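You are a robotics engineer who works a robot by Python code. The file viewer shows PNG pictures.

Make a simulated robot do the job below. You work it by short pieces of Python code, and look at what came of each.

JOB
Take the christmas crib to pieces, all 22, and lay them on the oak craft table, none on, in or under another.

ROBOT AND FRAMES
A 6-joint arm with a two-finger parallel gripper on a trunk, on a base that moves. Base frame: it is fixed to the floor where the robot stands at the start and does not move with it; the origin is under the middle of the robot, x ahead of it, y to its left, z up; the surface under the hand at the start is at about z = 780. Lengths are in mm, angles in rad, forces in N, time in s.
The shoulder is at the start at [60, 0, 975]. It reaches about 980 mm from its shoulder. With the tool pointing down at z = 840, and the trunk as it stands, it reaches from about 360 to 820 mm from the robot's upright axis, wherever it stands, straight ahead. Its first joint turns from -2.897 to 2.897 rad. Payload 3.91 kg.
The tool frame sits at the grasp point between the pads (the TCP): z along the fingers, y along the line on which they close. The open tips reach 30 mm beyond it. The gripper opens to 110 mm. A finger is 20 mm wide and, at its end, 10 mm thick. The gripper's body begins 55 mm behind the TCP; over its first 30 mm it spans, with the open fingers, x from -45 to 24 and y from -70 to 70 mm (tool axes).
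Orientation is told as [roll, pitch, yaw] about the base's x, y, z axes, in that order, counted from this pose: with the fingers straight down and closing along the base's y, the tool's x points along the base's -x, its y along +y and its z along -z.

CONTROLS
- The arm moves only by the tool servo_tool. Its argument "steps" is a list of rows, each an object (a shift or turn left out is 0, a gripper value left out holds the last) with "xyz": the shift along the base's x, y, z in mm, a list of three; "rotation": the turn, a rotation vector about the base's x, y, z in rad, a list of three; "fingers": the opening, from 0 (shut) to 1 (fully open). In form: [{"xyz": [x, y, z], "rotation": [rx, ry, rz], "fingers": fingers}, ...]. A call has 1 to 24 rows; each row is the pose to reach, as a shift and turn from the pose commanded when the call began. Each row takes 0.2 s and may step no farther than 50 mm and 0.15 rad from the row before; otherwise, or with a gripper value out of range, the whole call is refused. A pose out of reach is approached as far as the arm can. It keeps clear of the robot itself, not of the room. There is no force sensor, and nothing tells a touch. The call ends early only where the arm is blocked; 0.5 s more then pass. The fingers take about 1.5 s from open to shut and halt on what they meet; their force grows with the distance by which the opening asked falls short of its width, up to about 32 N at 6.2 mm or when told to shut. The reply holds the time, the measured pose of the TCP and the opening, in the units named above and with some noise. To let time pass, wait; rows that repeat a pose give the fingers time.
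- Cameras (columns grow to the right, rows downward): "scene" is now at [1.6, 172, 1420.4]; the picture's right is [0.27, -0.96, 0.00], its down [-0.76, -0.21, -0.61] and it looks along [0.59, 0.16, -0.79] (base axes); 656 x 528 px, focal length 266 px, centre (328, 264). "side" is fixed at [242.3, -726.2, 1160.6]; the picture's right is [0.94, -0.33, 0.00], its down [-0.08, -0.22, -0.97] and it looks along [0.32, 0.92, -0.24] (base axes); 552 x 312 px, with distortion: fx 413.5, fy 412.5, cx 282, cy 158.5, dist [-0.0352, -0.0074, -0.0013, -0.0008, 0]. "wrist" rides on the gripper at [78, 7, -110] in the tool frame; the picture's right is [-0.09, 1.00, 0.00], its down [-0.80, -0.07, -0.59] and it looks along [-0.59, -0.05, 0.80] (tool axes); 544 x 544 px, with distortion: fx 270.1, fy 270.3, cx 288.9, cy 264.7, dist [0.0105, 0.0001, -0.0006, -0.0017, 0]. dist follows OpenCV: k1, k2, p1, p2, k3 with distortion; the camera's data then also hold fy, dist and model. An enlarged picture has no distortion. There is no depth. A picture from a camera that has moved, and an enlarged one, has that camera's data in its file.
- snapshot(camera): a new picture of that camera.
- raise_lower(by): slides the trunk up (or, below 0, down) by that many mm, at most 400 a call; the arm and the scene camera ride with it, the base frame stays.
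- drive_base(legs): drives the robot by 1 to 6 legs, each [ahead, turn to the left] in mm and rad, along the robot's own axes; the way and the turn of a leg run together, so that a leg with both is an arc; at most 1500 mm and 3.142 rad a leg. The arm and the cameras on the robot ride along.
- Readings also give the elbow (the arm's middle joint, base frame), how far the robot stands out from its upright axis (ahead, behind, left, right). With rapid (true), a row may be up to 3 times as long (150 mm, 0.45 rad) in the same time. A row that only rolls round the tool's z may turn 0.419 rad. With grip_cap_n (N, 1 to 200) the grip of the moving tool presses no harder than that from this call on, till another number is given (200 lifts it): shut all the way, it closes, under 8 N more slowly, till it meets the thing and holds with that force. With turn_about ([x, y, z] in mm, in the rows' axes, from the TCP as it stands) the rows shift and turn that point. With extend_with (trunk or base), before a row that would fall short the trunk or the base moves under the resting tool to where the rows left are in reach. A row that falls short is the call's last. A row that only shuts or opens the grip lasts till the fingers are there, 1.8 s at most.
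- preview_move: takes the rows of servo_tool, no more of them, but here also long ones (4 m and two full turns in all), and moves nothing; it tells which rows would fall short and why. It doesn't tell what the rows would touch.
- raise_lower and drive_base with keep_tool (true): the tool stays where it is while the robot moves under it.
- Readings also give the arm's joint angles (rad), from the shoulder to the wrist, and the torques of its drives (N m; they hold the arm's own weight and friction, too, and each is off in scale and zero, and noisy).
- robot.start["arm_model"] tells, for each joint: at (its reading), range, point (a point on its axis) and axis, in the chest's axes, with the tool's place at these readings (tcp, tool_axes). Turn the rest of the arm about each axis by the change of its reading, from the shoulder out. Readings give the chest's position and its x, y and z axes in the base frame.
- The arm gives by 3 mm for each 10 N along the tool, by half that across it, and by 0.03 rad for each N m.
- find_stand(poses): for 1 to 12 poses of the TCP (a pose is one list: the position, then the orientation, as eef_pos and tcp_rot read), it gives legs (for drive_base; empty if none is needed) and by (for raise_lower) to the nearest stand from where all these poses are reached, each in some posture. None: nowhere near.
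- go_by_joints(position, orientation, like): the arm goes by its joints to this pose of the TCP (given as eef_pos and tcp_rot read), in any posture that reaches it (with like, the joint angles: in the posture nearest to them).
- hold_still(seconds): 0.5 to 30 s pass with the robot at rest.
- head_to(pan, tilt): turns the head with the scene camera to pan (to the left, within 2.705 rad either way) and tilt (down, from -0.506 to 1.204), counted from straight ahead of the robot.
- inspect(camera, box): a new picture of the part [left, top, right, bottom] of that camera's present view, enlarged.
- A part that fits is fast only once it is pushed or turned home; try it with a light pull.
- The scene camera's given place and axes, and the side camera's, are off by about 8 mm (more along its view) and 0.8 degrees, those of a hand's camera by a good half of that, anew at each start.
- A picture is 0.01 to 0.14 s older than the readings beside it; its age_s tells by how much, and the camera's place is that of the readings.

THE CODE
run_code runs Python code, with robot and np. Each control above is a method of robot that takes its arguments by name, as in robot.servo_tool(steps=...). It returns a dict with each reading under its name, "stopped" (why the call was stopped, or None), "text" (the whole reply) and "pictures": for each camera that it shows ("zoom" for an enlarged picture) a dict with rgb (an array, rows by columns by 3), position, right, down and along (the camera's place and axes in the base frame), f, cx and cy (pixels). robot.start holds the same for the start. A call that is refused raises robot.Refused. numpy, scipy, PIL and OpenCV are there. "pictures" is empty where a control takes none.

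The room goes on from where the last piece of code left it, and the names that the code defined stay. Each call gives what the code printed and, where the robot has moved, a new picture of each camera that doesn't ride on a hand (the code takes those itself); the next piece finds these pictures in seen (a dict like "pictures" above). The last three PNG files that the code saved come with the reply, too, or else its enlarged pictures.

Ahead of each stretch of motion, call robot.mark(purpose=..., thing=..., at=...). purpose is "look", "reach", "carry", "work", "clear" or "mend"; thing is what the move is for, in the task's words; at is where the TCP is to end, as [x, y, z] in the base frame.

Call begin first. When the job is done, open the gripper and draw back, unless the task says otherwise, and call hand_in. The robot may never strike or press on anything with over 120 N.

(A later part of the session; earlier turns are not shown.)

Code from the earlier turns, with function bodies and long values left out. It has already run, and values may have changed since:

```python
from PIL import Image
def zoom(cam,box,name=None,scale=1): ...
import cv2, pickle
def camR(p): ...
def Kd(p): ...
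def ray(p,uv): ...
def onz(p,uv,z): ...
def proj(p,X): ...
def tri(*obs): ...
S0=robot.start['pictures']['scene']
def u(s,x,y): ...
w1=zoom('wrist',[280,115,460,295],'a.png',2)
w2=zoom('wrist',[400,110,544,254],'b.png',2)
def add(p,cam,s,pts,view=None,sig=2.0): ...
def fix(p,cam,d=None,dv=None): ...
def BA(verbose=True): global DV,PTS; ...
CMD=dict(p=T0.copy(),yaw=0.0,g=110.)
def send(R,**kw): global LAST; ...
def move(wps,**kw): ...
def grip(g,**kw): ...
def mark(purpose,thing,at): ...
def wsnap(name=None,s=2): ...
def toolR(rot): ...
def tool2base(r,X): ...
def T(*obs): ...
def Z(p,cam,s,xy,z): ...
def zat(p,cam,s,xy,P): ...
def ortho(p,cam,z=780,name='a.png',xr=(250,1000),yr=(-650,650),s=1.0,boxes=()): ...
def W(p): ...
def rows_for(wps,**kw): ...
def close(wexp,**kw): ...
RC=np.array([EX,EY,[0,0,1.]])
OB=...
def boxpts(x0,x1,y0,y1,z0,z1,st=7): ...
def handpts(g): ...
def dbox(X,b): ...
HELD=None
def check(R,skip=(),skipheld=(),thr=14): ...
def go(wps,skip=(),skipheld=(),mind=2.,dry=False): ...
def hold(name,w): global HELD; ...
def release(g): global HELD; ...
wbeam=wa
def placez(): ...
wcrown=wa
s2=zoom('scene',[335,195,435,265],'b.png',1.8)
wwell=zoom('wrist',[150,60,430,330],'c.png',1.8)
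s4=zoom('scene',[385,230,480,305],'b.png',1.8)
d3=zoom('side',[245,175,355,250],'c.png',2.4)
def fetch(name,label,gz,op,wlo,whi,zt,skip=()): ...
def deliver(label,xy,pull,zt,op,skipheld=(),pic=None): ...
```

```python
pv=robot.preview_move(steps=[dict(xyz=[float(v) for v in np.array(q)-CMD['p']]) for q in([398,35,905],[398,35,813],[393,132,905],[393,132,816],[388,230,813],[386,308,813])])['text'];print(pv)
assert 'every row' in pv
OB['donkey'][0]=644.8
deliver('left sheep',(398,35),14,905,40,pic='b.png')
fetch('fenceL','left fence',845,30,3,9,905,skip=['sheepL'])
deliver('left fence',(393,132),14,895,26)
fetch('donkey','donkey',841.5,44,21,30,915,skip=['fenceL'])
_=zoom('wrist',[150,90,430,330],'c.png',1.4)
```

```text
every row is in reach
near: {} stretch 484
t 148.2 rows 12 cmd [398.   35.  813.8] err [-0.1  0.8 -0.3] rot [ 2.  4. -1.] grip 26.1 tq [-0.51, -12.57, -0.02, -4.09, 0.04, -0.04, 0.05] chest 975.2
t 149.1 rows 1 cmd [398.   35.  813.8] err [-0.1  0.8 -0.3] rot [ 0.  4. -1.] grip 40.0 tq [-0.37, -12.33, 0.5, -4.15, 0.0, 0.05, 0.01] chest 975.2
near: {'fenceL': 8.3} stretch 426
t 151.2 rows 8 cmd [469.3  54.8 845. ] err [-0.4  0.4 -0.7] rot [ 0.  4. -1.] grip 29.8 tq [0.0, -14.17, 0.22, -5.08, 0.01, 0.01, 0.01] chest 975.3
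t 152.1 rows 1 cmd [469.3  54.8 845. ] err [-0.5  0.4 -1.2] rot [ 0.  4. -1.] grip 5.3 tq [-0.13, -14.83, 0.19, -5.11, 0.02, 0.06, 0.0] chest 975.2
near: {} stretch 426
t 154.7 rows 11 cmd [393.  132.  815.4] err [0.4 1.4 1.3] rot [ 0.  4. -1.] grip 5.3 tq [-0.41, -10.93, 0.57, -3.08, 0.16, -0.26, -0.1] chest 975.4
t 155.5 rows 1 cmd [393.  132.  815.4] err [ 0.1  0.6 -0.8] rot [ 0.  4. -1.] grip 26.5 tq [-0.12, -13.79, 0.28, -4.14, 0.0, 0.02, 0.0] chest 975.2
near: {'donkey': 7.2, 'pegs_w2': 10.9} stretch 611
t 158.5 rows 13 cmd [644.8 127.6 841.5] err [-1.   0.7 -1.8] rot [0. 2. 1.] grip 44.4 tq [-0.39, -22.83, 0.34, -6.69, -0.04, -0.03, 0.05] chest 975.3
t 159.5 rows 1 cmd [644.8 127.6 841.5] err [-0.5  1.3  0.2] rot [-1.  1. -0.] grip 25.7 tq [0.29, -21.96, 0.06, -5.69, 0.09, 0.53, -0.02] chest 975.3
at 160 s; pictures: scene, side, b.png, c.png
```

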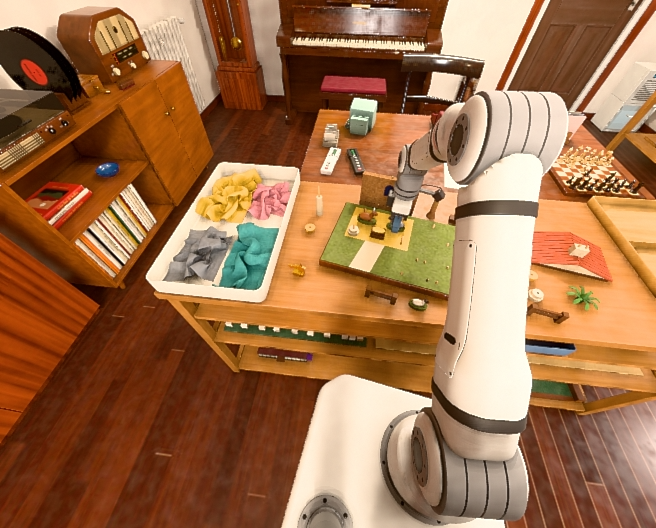

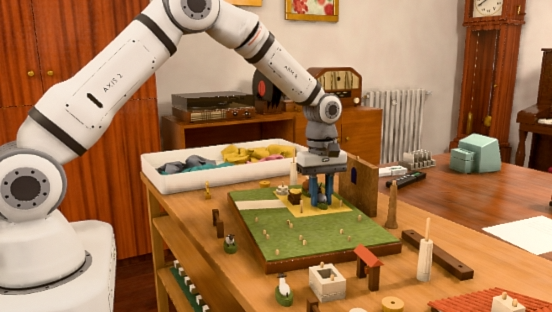

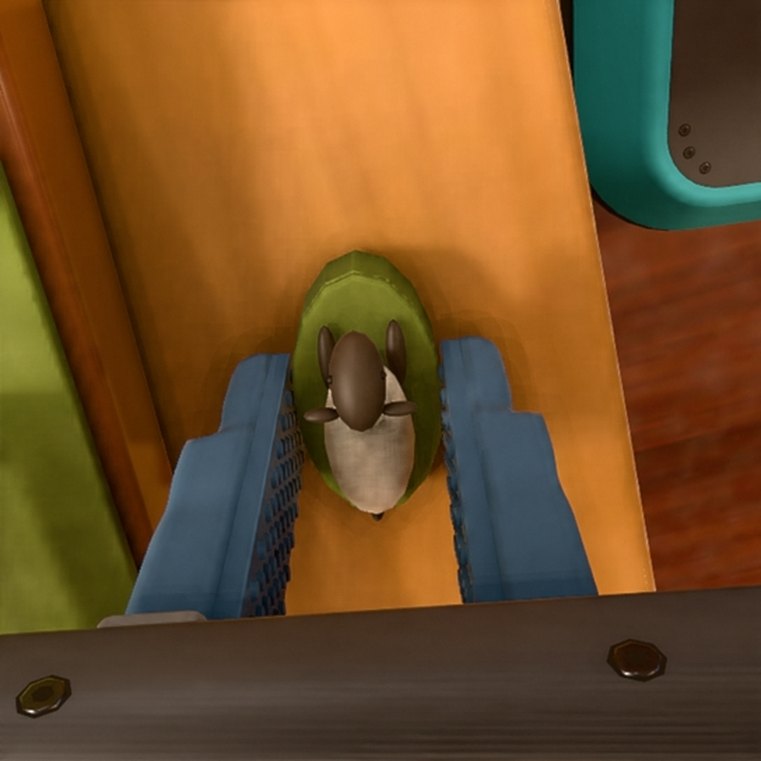

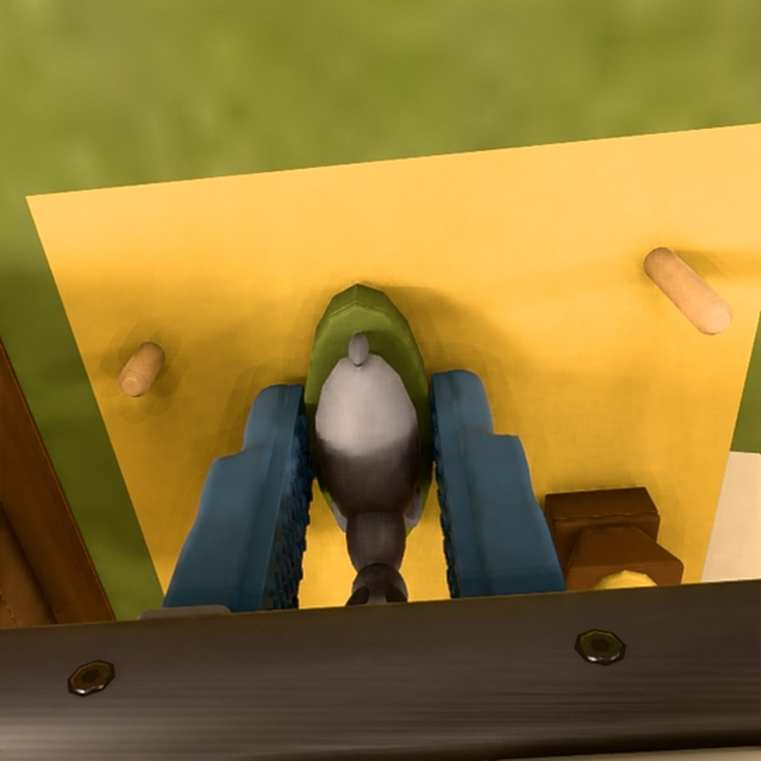

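```python
deliver('donkey',(389,229),14,915,42)
fetch('manger','manger',853,42,19,28,915,skip=['donkey'])
mark('work','pull the manger off its pegs',CMD['p']+[0,0,24])
move([dict(p=CMD['p']+[0,0,24],v=45)])
_=zoom('side',[255,160,345,220],'a.png',2)
```

```text
near: {} stretch 608
t 163.2 rows 16 cmd [389.  229.  813.3] err [-0.9  0.8  0.6] rot [ 1.  1. -0.] grip 25.7 tq [-0.02, -15.33, 0.01, -4.92, 0.09, 0.07, -0.02] chest 975.3
t 163.9 rows 1 cmd [389.  229.  813.3] err [-0.8  0.8  0.4] rot [ 1.  1. -0.] grip 41.8 tq [-0.27, -15.38, 0.08, -4.75, -0.01, 0.05, 0.04] chest 975.3
near: {'manger': 8.5, 'ox': 2.6} stretch 576
t 166.7 rows 12 cmd [596.  178.7 853. ] err [0.6 0.6 1.1] rot [ 1.  1. -0.] grip 41.8 tq [-0.23, -20.43, 0.16, -6.22, 0.0, -0.04, 0.08] chest 975.2
t 167.5 rows 1 cmd [596.  178.7 853. ] err [0.7 0.6 1.5] rot [ 1.  1. -0.] grip 24.3 tq [-0.29, -20.52, 0.23, -6.89, 0.06, -0.02, 0.03] chest 975.2
t 168.6 rows 4 cmd [596.  178.7 877. ] err [-1.9  0.7  0.4] rot [ 1.  1. -0.] grip 24.3 tq [-0.14, -19.96, 0.07, -7.33, 0.0, 0.11, 0.0] chest 975.3
at 169 s; pictures: scene, side, a.png
```

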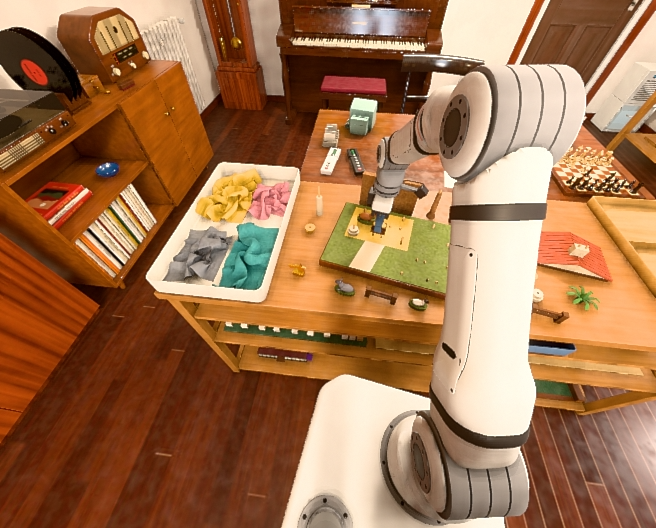

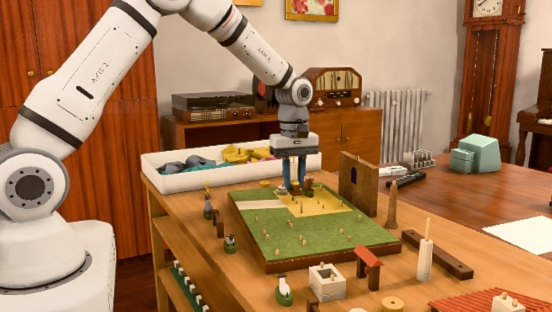

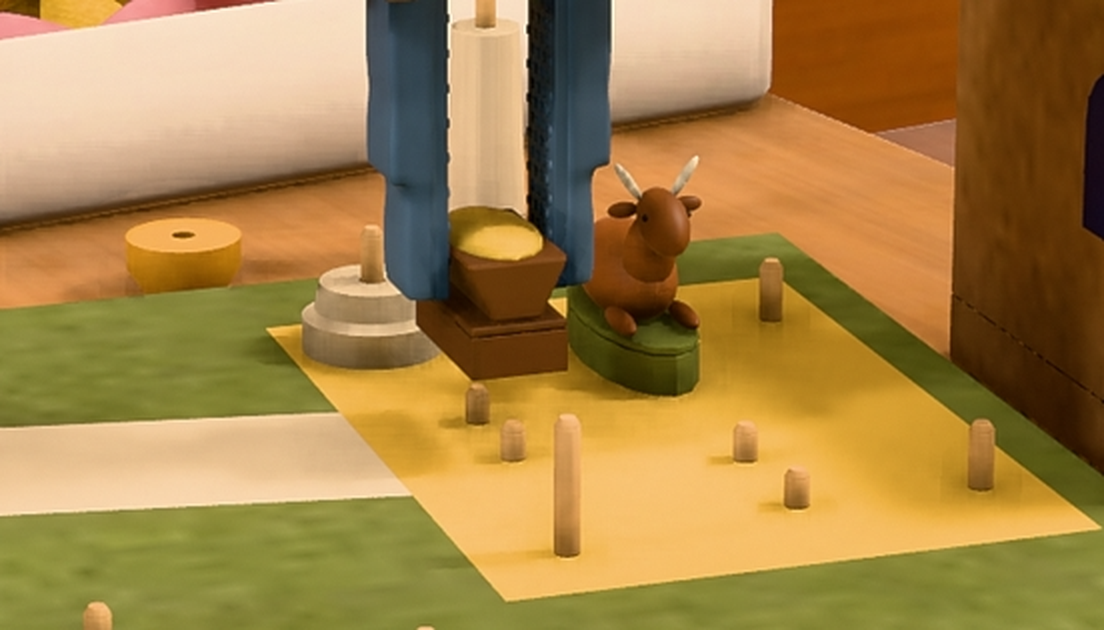

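```python
deliver('manger',(386,305),0,920,40)
fetch('ox','ox',841.5,44,21,30,918,skip=['manger'])
deliver('ox',(466,396),14,918,42,pic='b.png')
fetch('plL','left column foot',841.0,54,31,37,912,skip=['ox'])
_=zoom('wrist',[150,90,430,330],'c.png',1.4)
```

```text
near: {} stretch 578
t 171.5 rows 13 cmd [386.  305.  826.1] err [0.8 0.2 0.4] rot [ 1.  1. -0.] grip 24.3 tq [0.35, -17.15, 0.14, -5.26, 0.08, 0.03, -0.06] chest 975.2
t 172.3 rows 1 cmd [386.  305.  826.1] err [0.9 0.1 0.3] rot [ 1.  1. -0.] grip 40.6 tq [-0.26, -16.67, 0.08, -5.48, 0.07, 0.08, -0.02] chest 975.2
near: {'plL': 10.2, 'ox': 7.7, 'pegs_w1': 10.9} stretch 643
t 175.6 rows 14 cmd [650.  222.6 841.5] err [ 0.2 -0.5  0.3] rot [-1. -1. -0.] grip 43.5 tq [-0.81, -23.03, 0.04, -7.4, -0.01, 0.15, 0.08] chest 975.3
t 176.5 rows 1 cmd [650.  222.6 841.5] err [ 0.3 -0.5  0.4] rot [-3. -1. -0.] grip 25.9 tq [-0.47, -23.13, 0.21, -5.46, 0.1, 0.5, 0.02] chest 975.3
near: {} stretch 642
t 179.8 rows 15 cmd [466.  396.  813.5] err [-1.6  0.   0.3] rot [ 1.  1. -0.] grip 25.9 tq [-0.41, -21.59, 0.31, -6.43, -0.08, -0.01, 0.03] chest 975.3
t 180.6 rows 1 cmd [466.  396.  813.5] err [-1.5  0.  -0.1] rot [ 1.  1. -0.] grip 41.9 tq [-0.11, -21.42, 0.36, -6.57, -0.05, 0.04, 0.01] chest 975.2
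near: {'star': 9.0, 'plL': 9.5} stretch 602
t 183.5 rows 12 cmd [591.8 253.7 841. ] err [ 0.9 -0.2  0.3] rot [-1. -1. -0.] grip 53.5 tq [-0.46, -22.17, 0.1, -6.68, -0.03, -0.04, 0.02] chest 975.3
t 184.5 rows 1 cmd [591.8 253.7 841. ] err [-0.2  0.2  0. ] rot [-1. -1. -0.] grip 34.8 tq [-0.34, -21.45, 0.49, -6.88, 0.0, -0.01, 0.03] chest 975.2
at 185 s; pictures: scene, side, b.png, c.png
```

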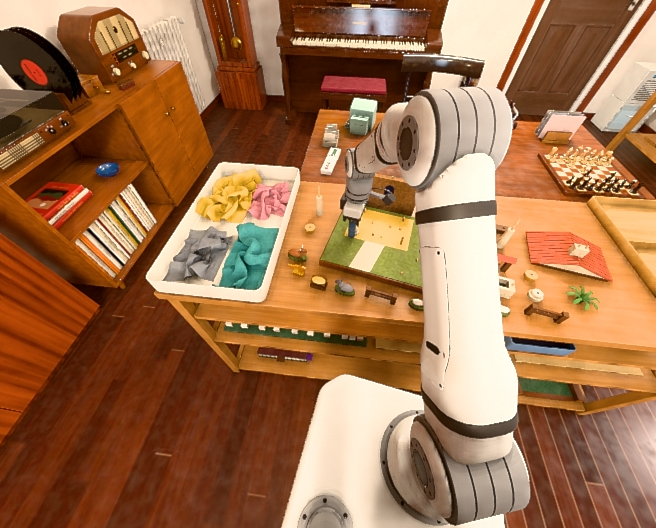

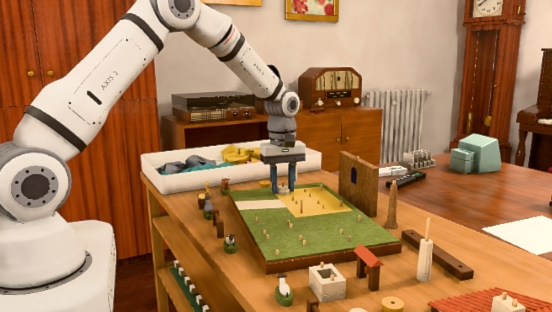

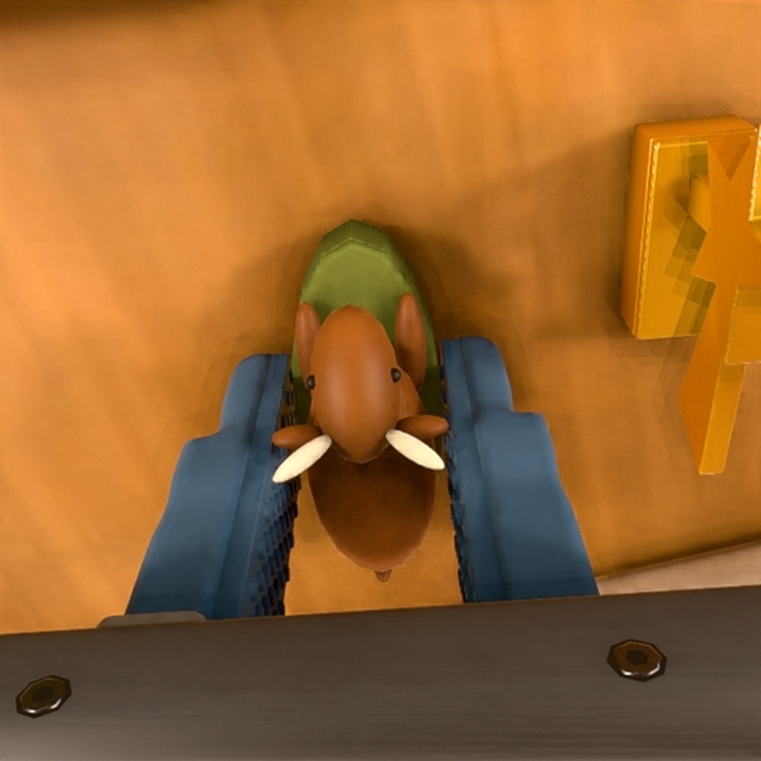

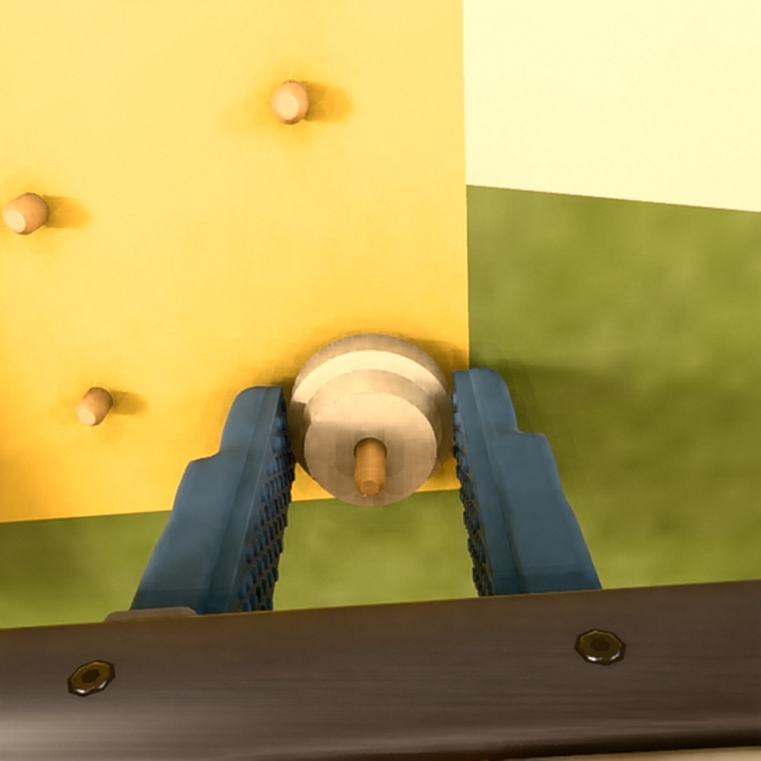

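```python
deliver('left column foot',(530,380),36,912,48,skipheld=['pegL'])
E=np.array([430,-60,1110.])
mark('clear','left column foot',E)
go([dict(p=[530,380,900]),dict(p=[530,380,1000],r=70,g=110),dict(p=E)],skip=['plL'])
_=zoom('scene',[275,160,500,330],'a.png',1.9);_=zoom('side',[170,140,552,312],'b.png',2.2);_=wsnap('c.png')
```

```text
near: {'capL': 8.8} stretch 617
t 187.7 rows 14 cmd [530.  380.  812.6] err [-2.5  0.2  0.8] rot [-1. -1. -0.] grip 34.8 tq [-0.33, -22.96, 0.25, -6.36, 0.0, 0.01, 0.02] chest 975.3
t 188.2 rows 1 cmd [530.  380.  812.6] err [-2.4  0.2  0.5] rot [-1. -1. -0.] grip 47.7 tq [-0.33, -22.52, 0.22, -6.93, -0.01, 0.05, 0.01] chest 975.2
near: {'capL': 4.4, 'ox': 11.7} stretch 631
t 192.2 rows 18 cmd [ 430.  -60. 1110.] err [ 1.   0.2 -0.5] rot [ 3. -4. -0.] grip 109.5 tq [-1.07, -8.46, 0.09, -8.67, -0.08, 0.13, 0.04] chest 975.2
at 192 s; pictures: scene, side, a.png, b.png, c.png
```

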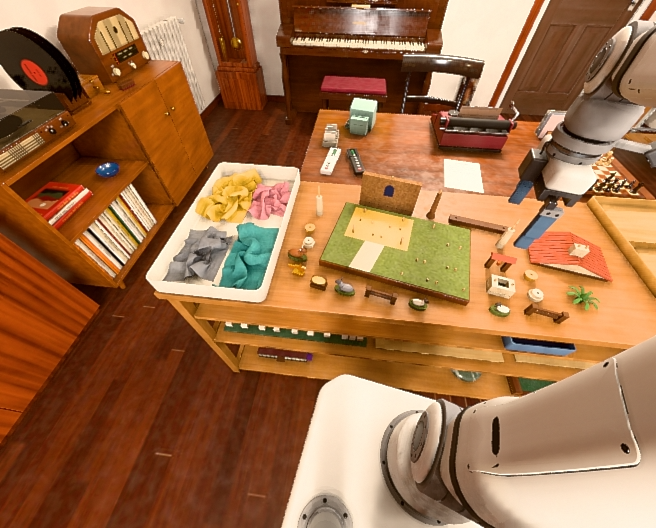

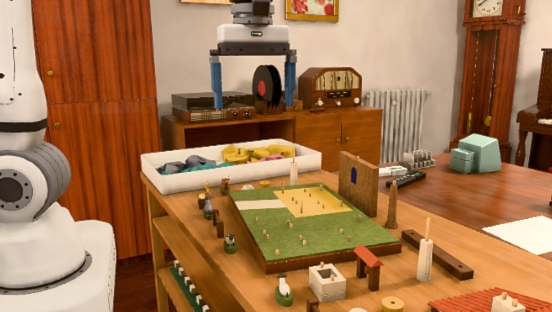

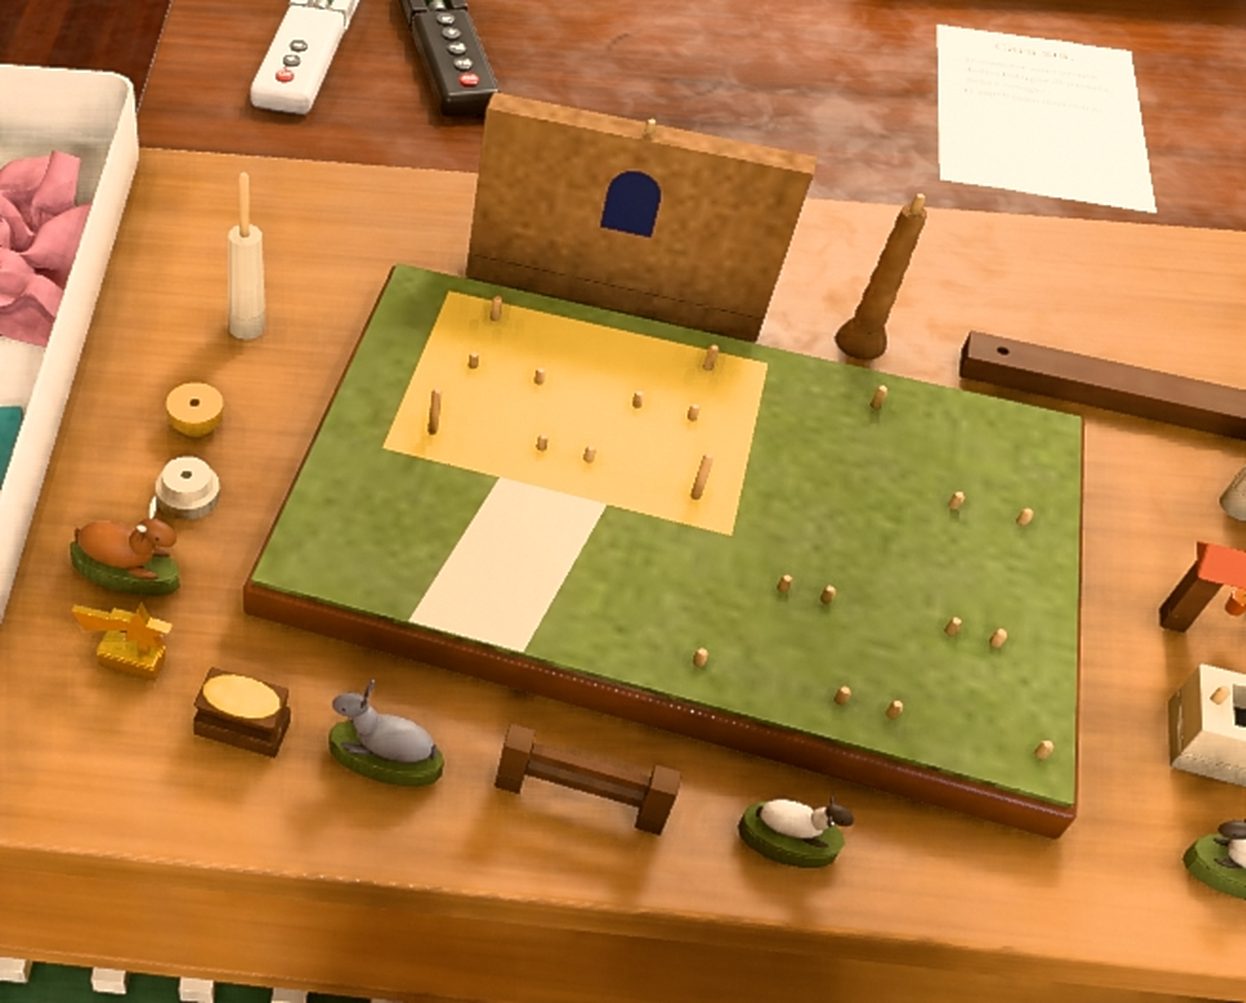

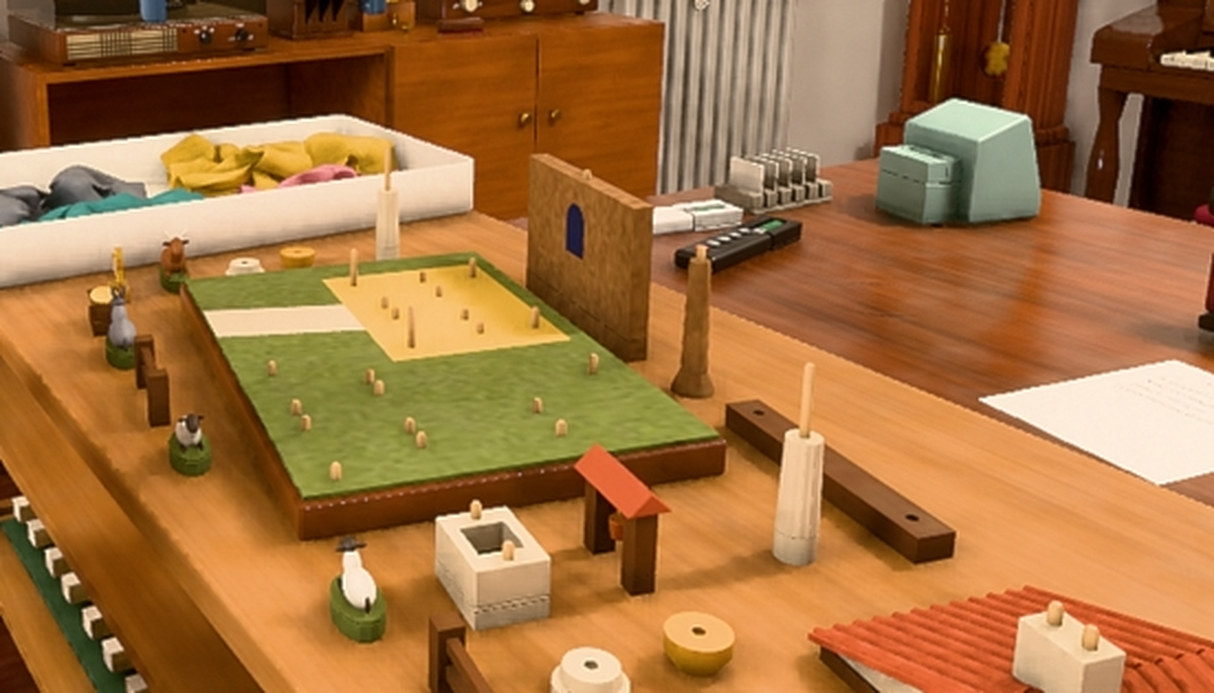

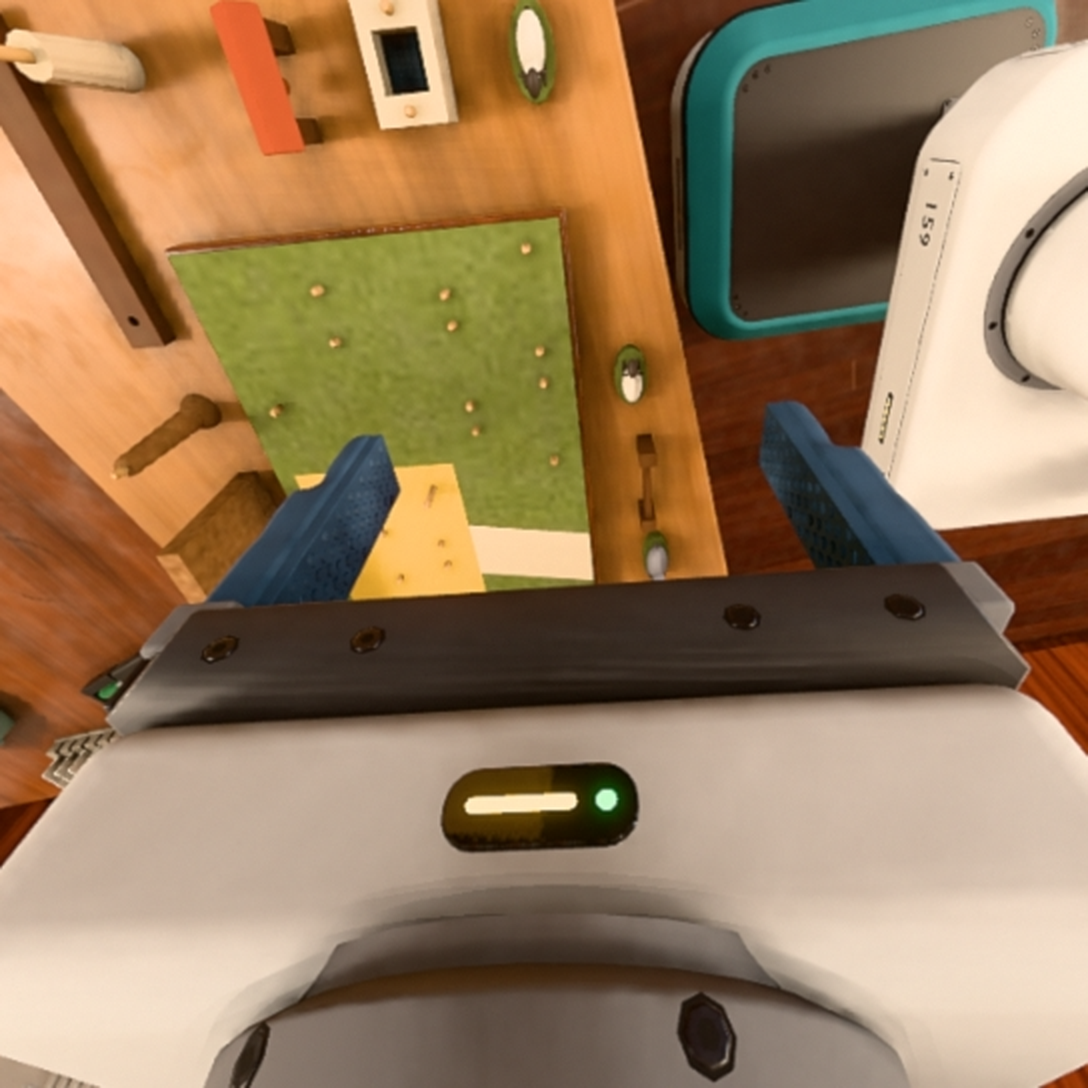

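```python
_=zoom('scene',[470,205,630,335],'a.png',1.9)
_=zoom('side',[295,240,405,312],'b.png',2)
names=['plate','star','roof','beam','wall','capR','capL','shaftR','shaftL','plR','plL','crown','trunk','wroof','well','fenceR','fenceL','sheepR','sheepL','ox','donkey','manger']
print(len(names))
gaps=[]
for i,a_ in enumerate(names):
    for b_ in names[i+1:]:
        A,B=OB[a_],OB[b_];d=np.abs(RC[:2,:2]@(np.array(A[:2])-B[:2]))-np.array(A[4:])-B[4:]
        gaps.append((round(float(np.linalg.norm(np.maximum(d,0))),1),a_,b_))
print(sorted(gaps)[:6])
now=robot.snapshot(camera='scene')['pictures']['scene']['rgb']
df=np.abs(cv2.GaussianBlur(now.astype('f4'),(3,3),0)-cv2.GaussianBlur(S0['rgb'].astype('f4'),(3,3),0)).max(2)
Image.fromarray(np.clip(df*3,0,255).astype('u1')).resize((984,792)).save('c.png')
```

```text
22
[(22.5, 'star', 'manger'), (22.6, 'fenceL', 'donkey'), (22.9, 'donkey', 'manger'), (23.2, 'capL', 'plL'), (26.9, 'capR', 'plR'), (30.0, 'plate', 'sheepL')]
at 192 s; pictures: a.png, b.png, c.png
```

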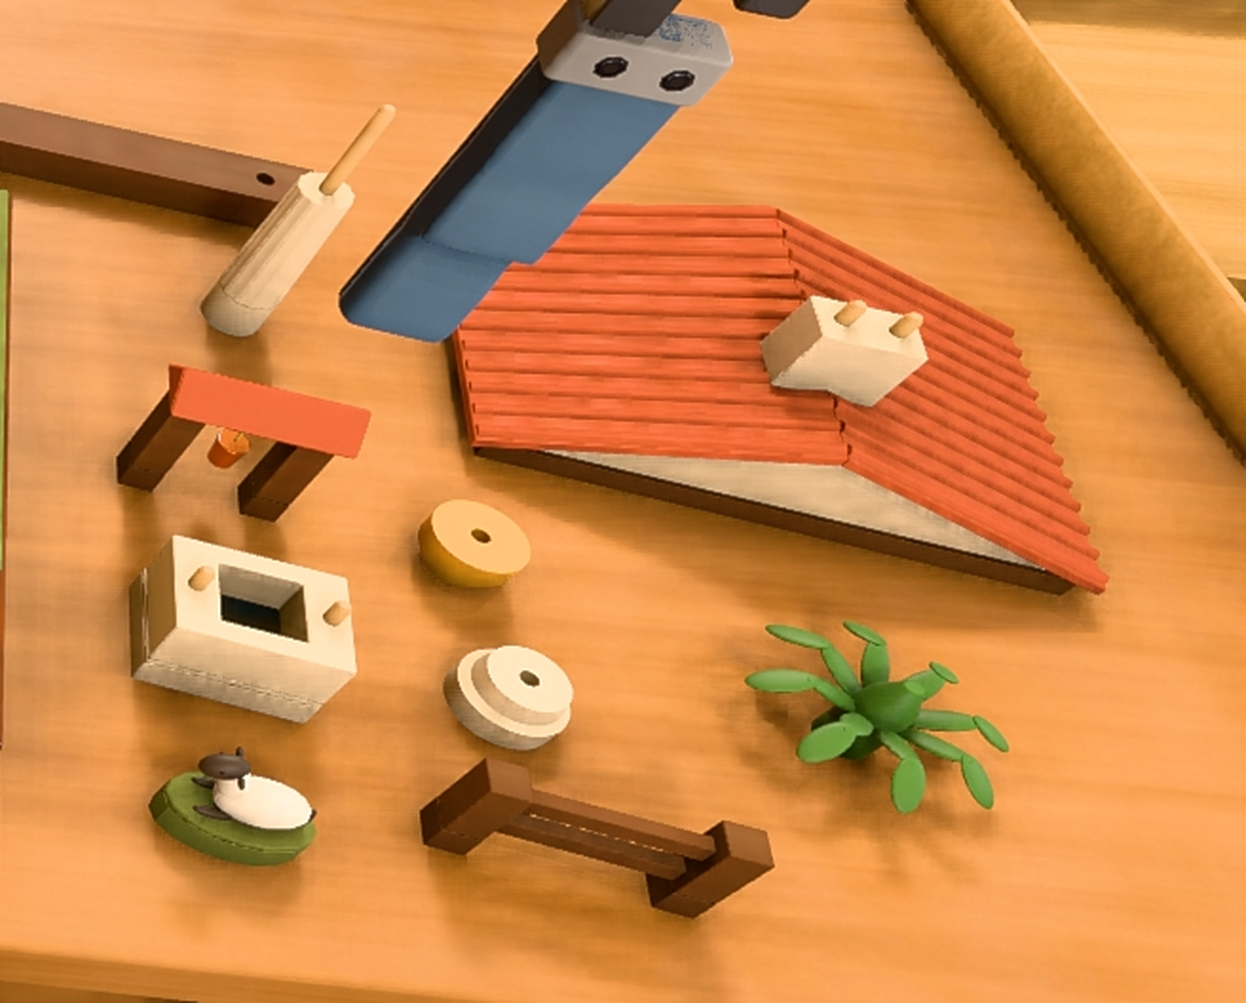

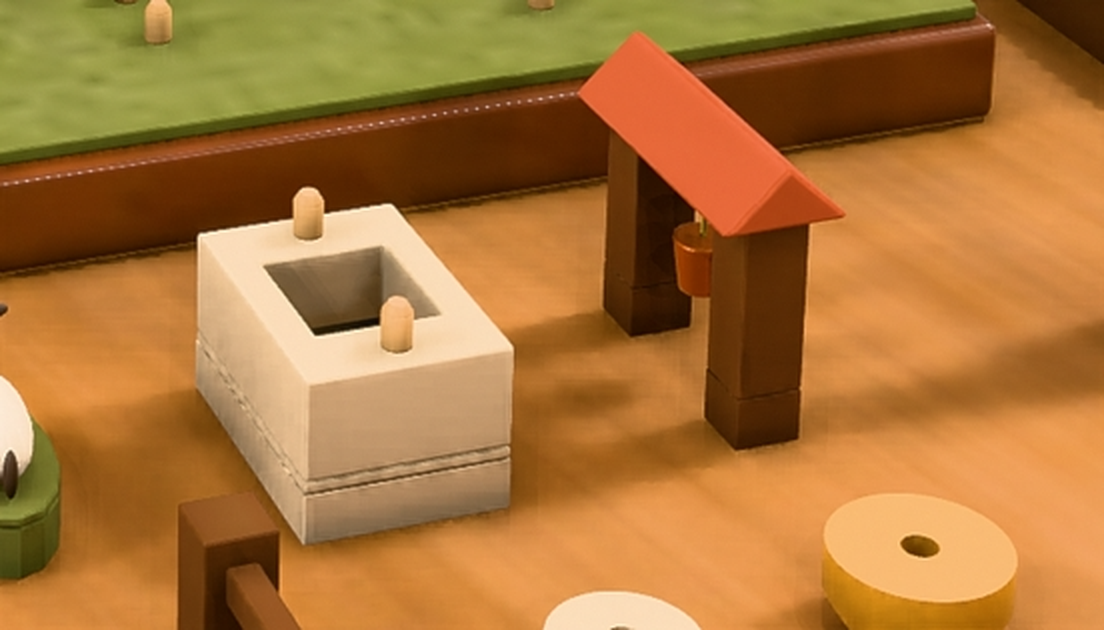

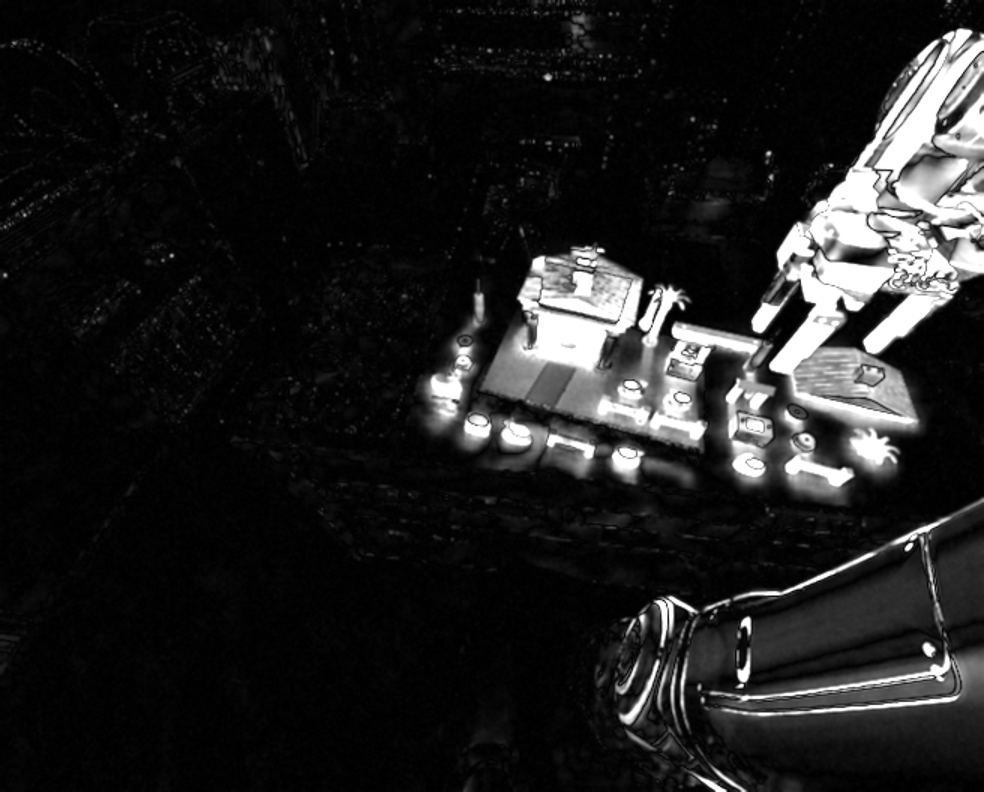

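Request:
hand_in()

```text
Handed in.
```

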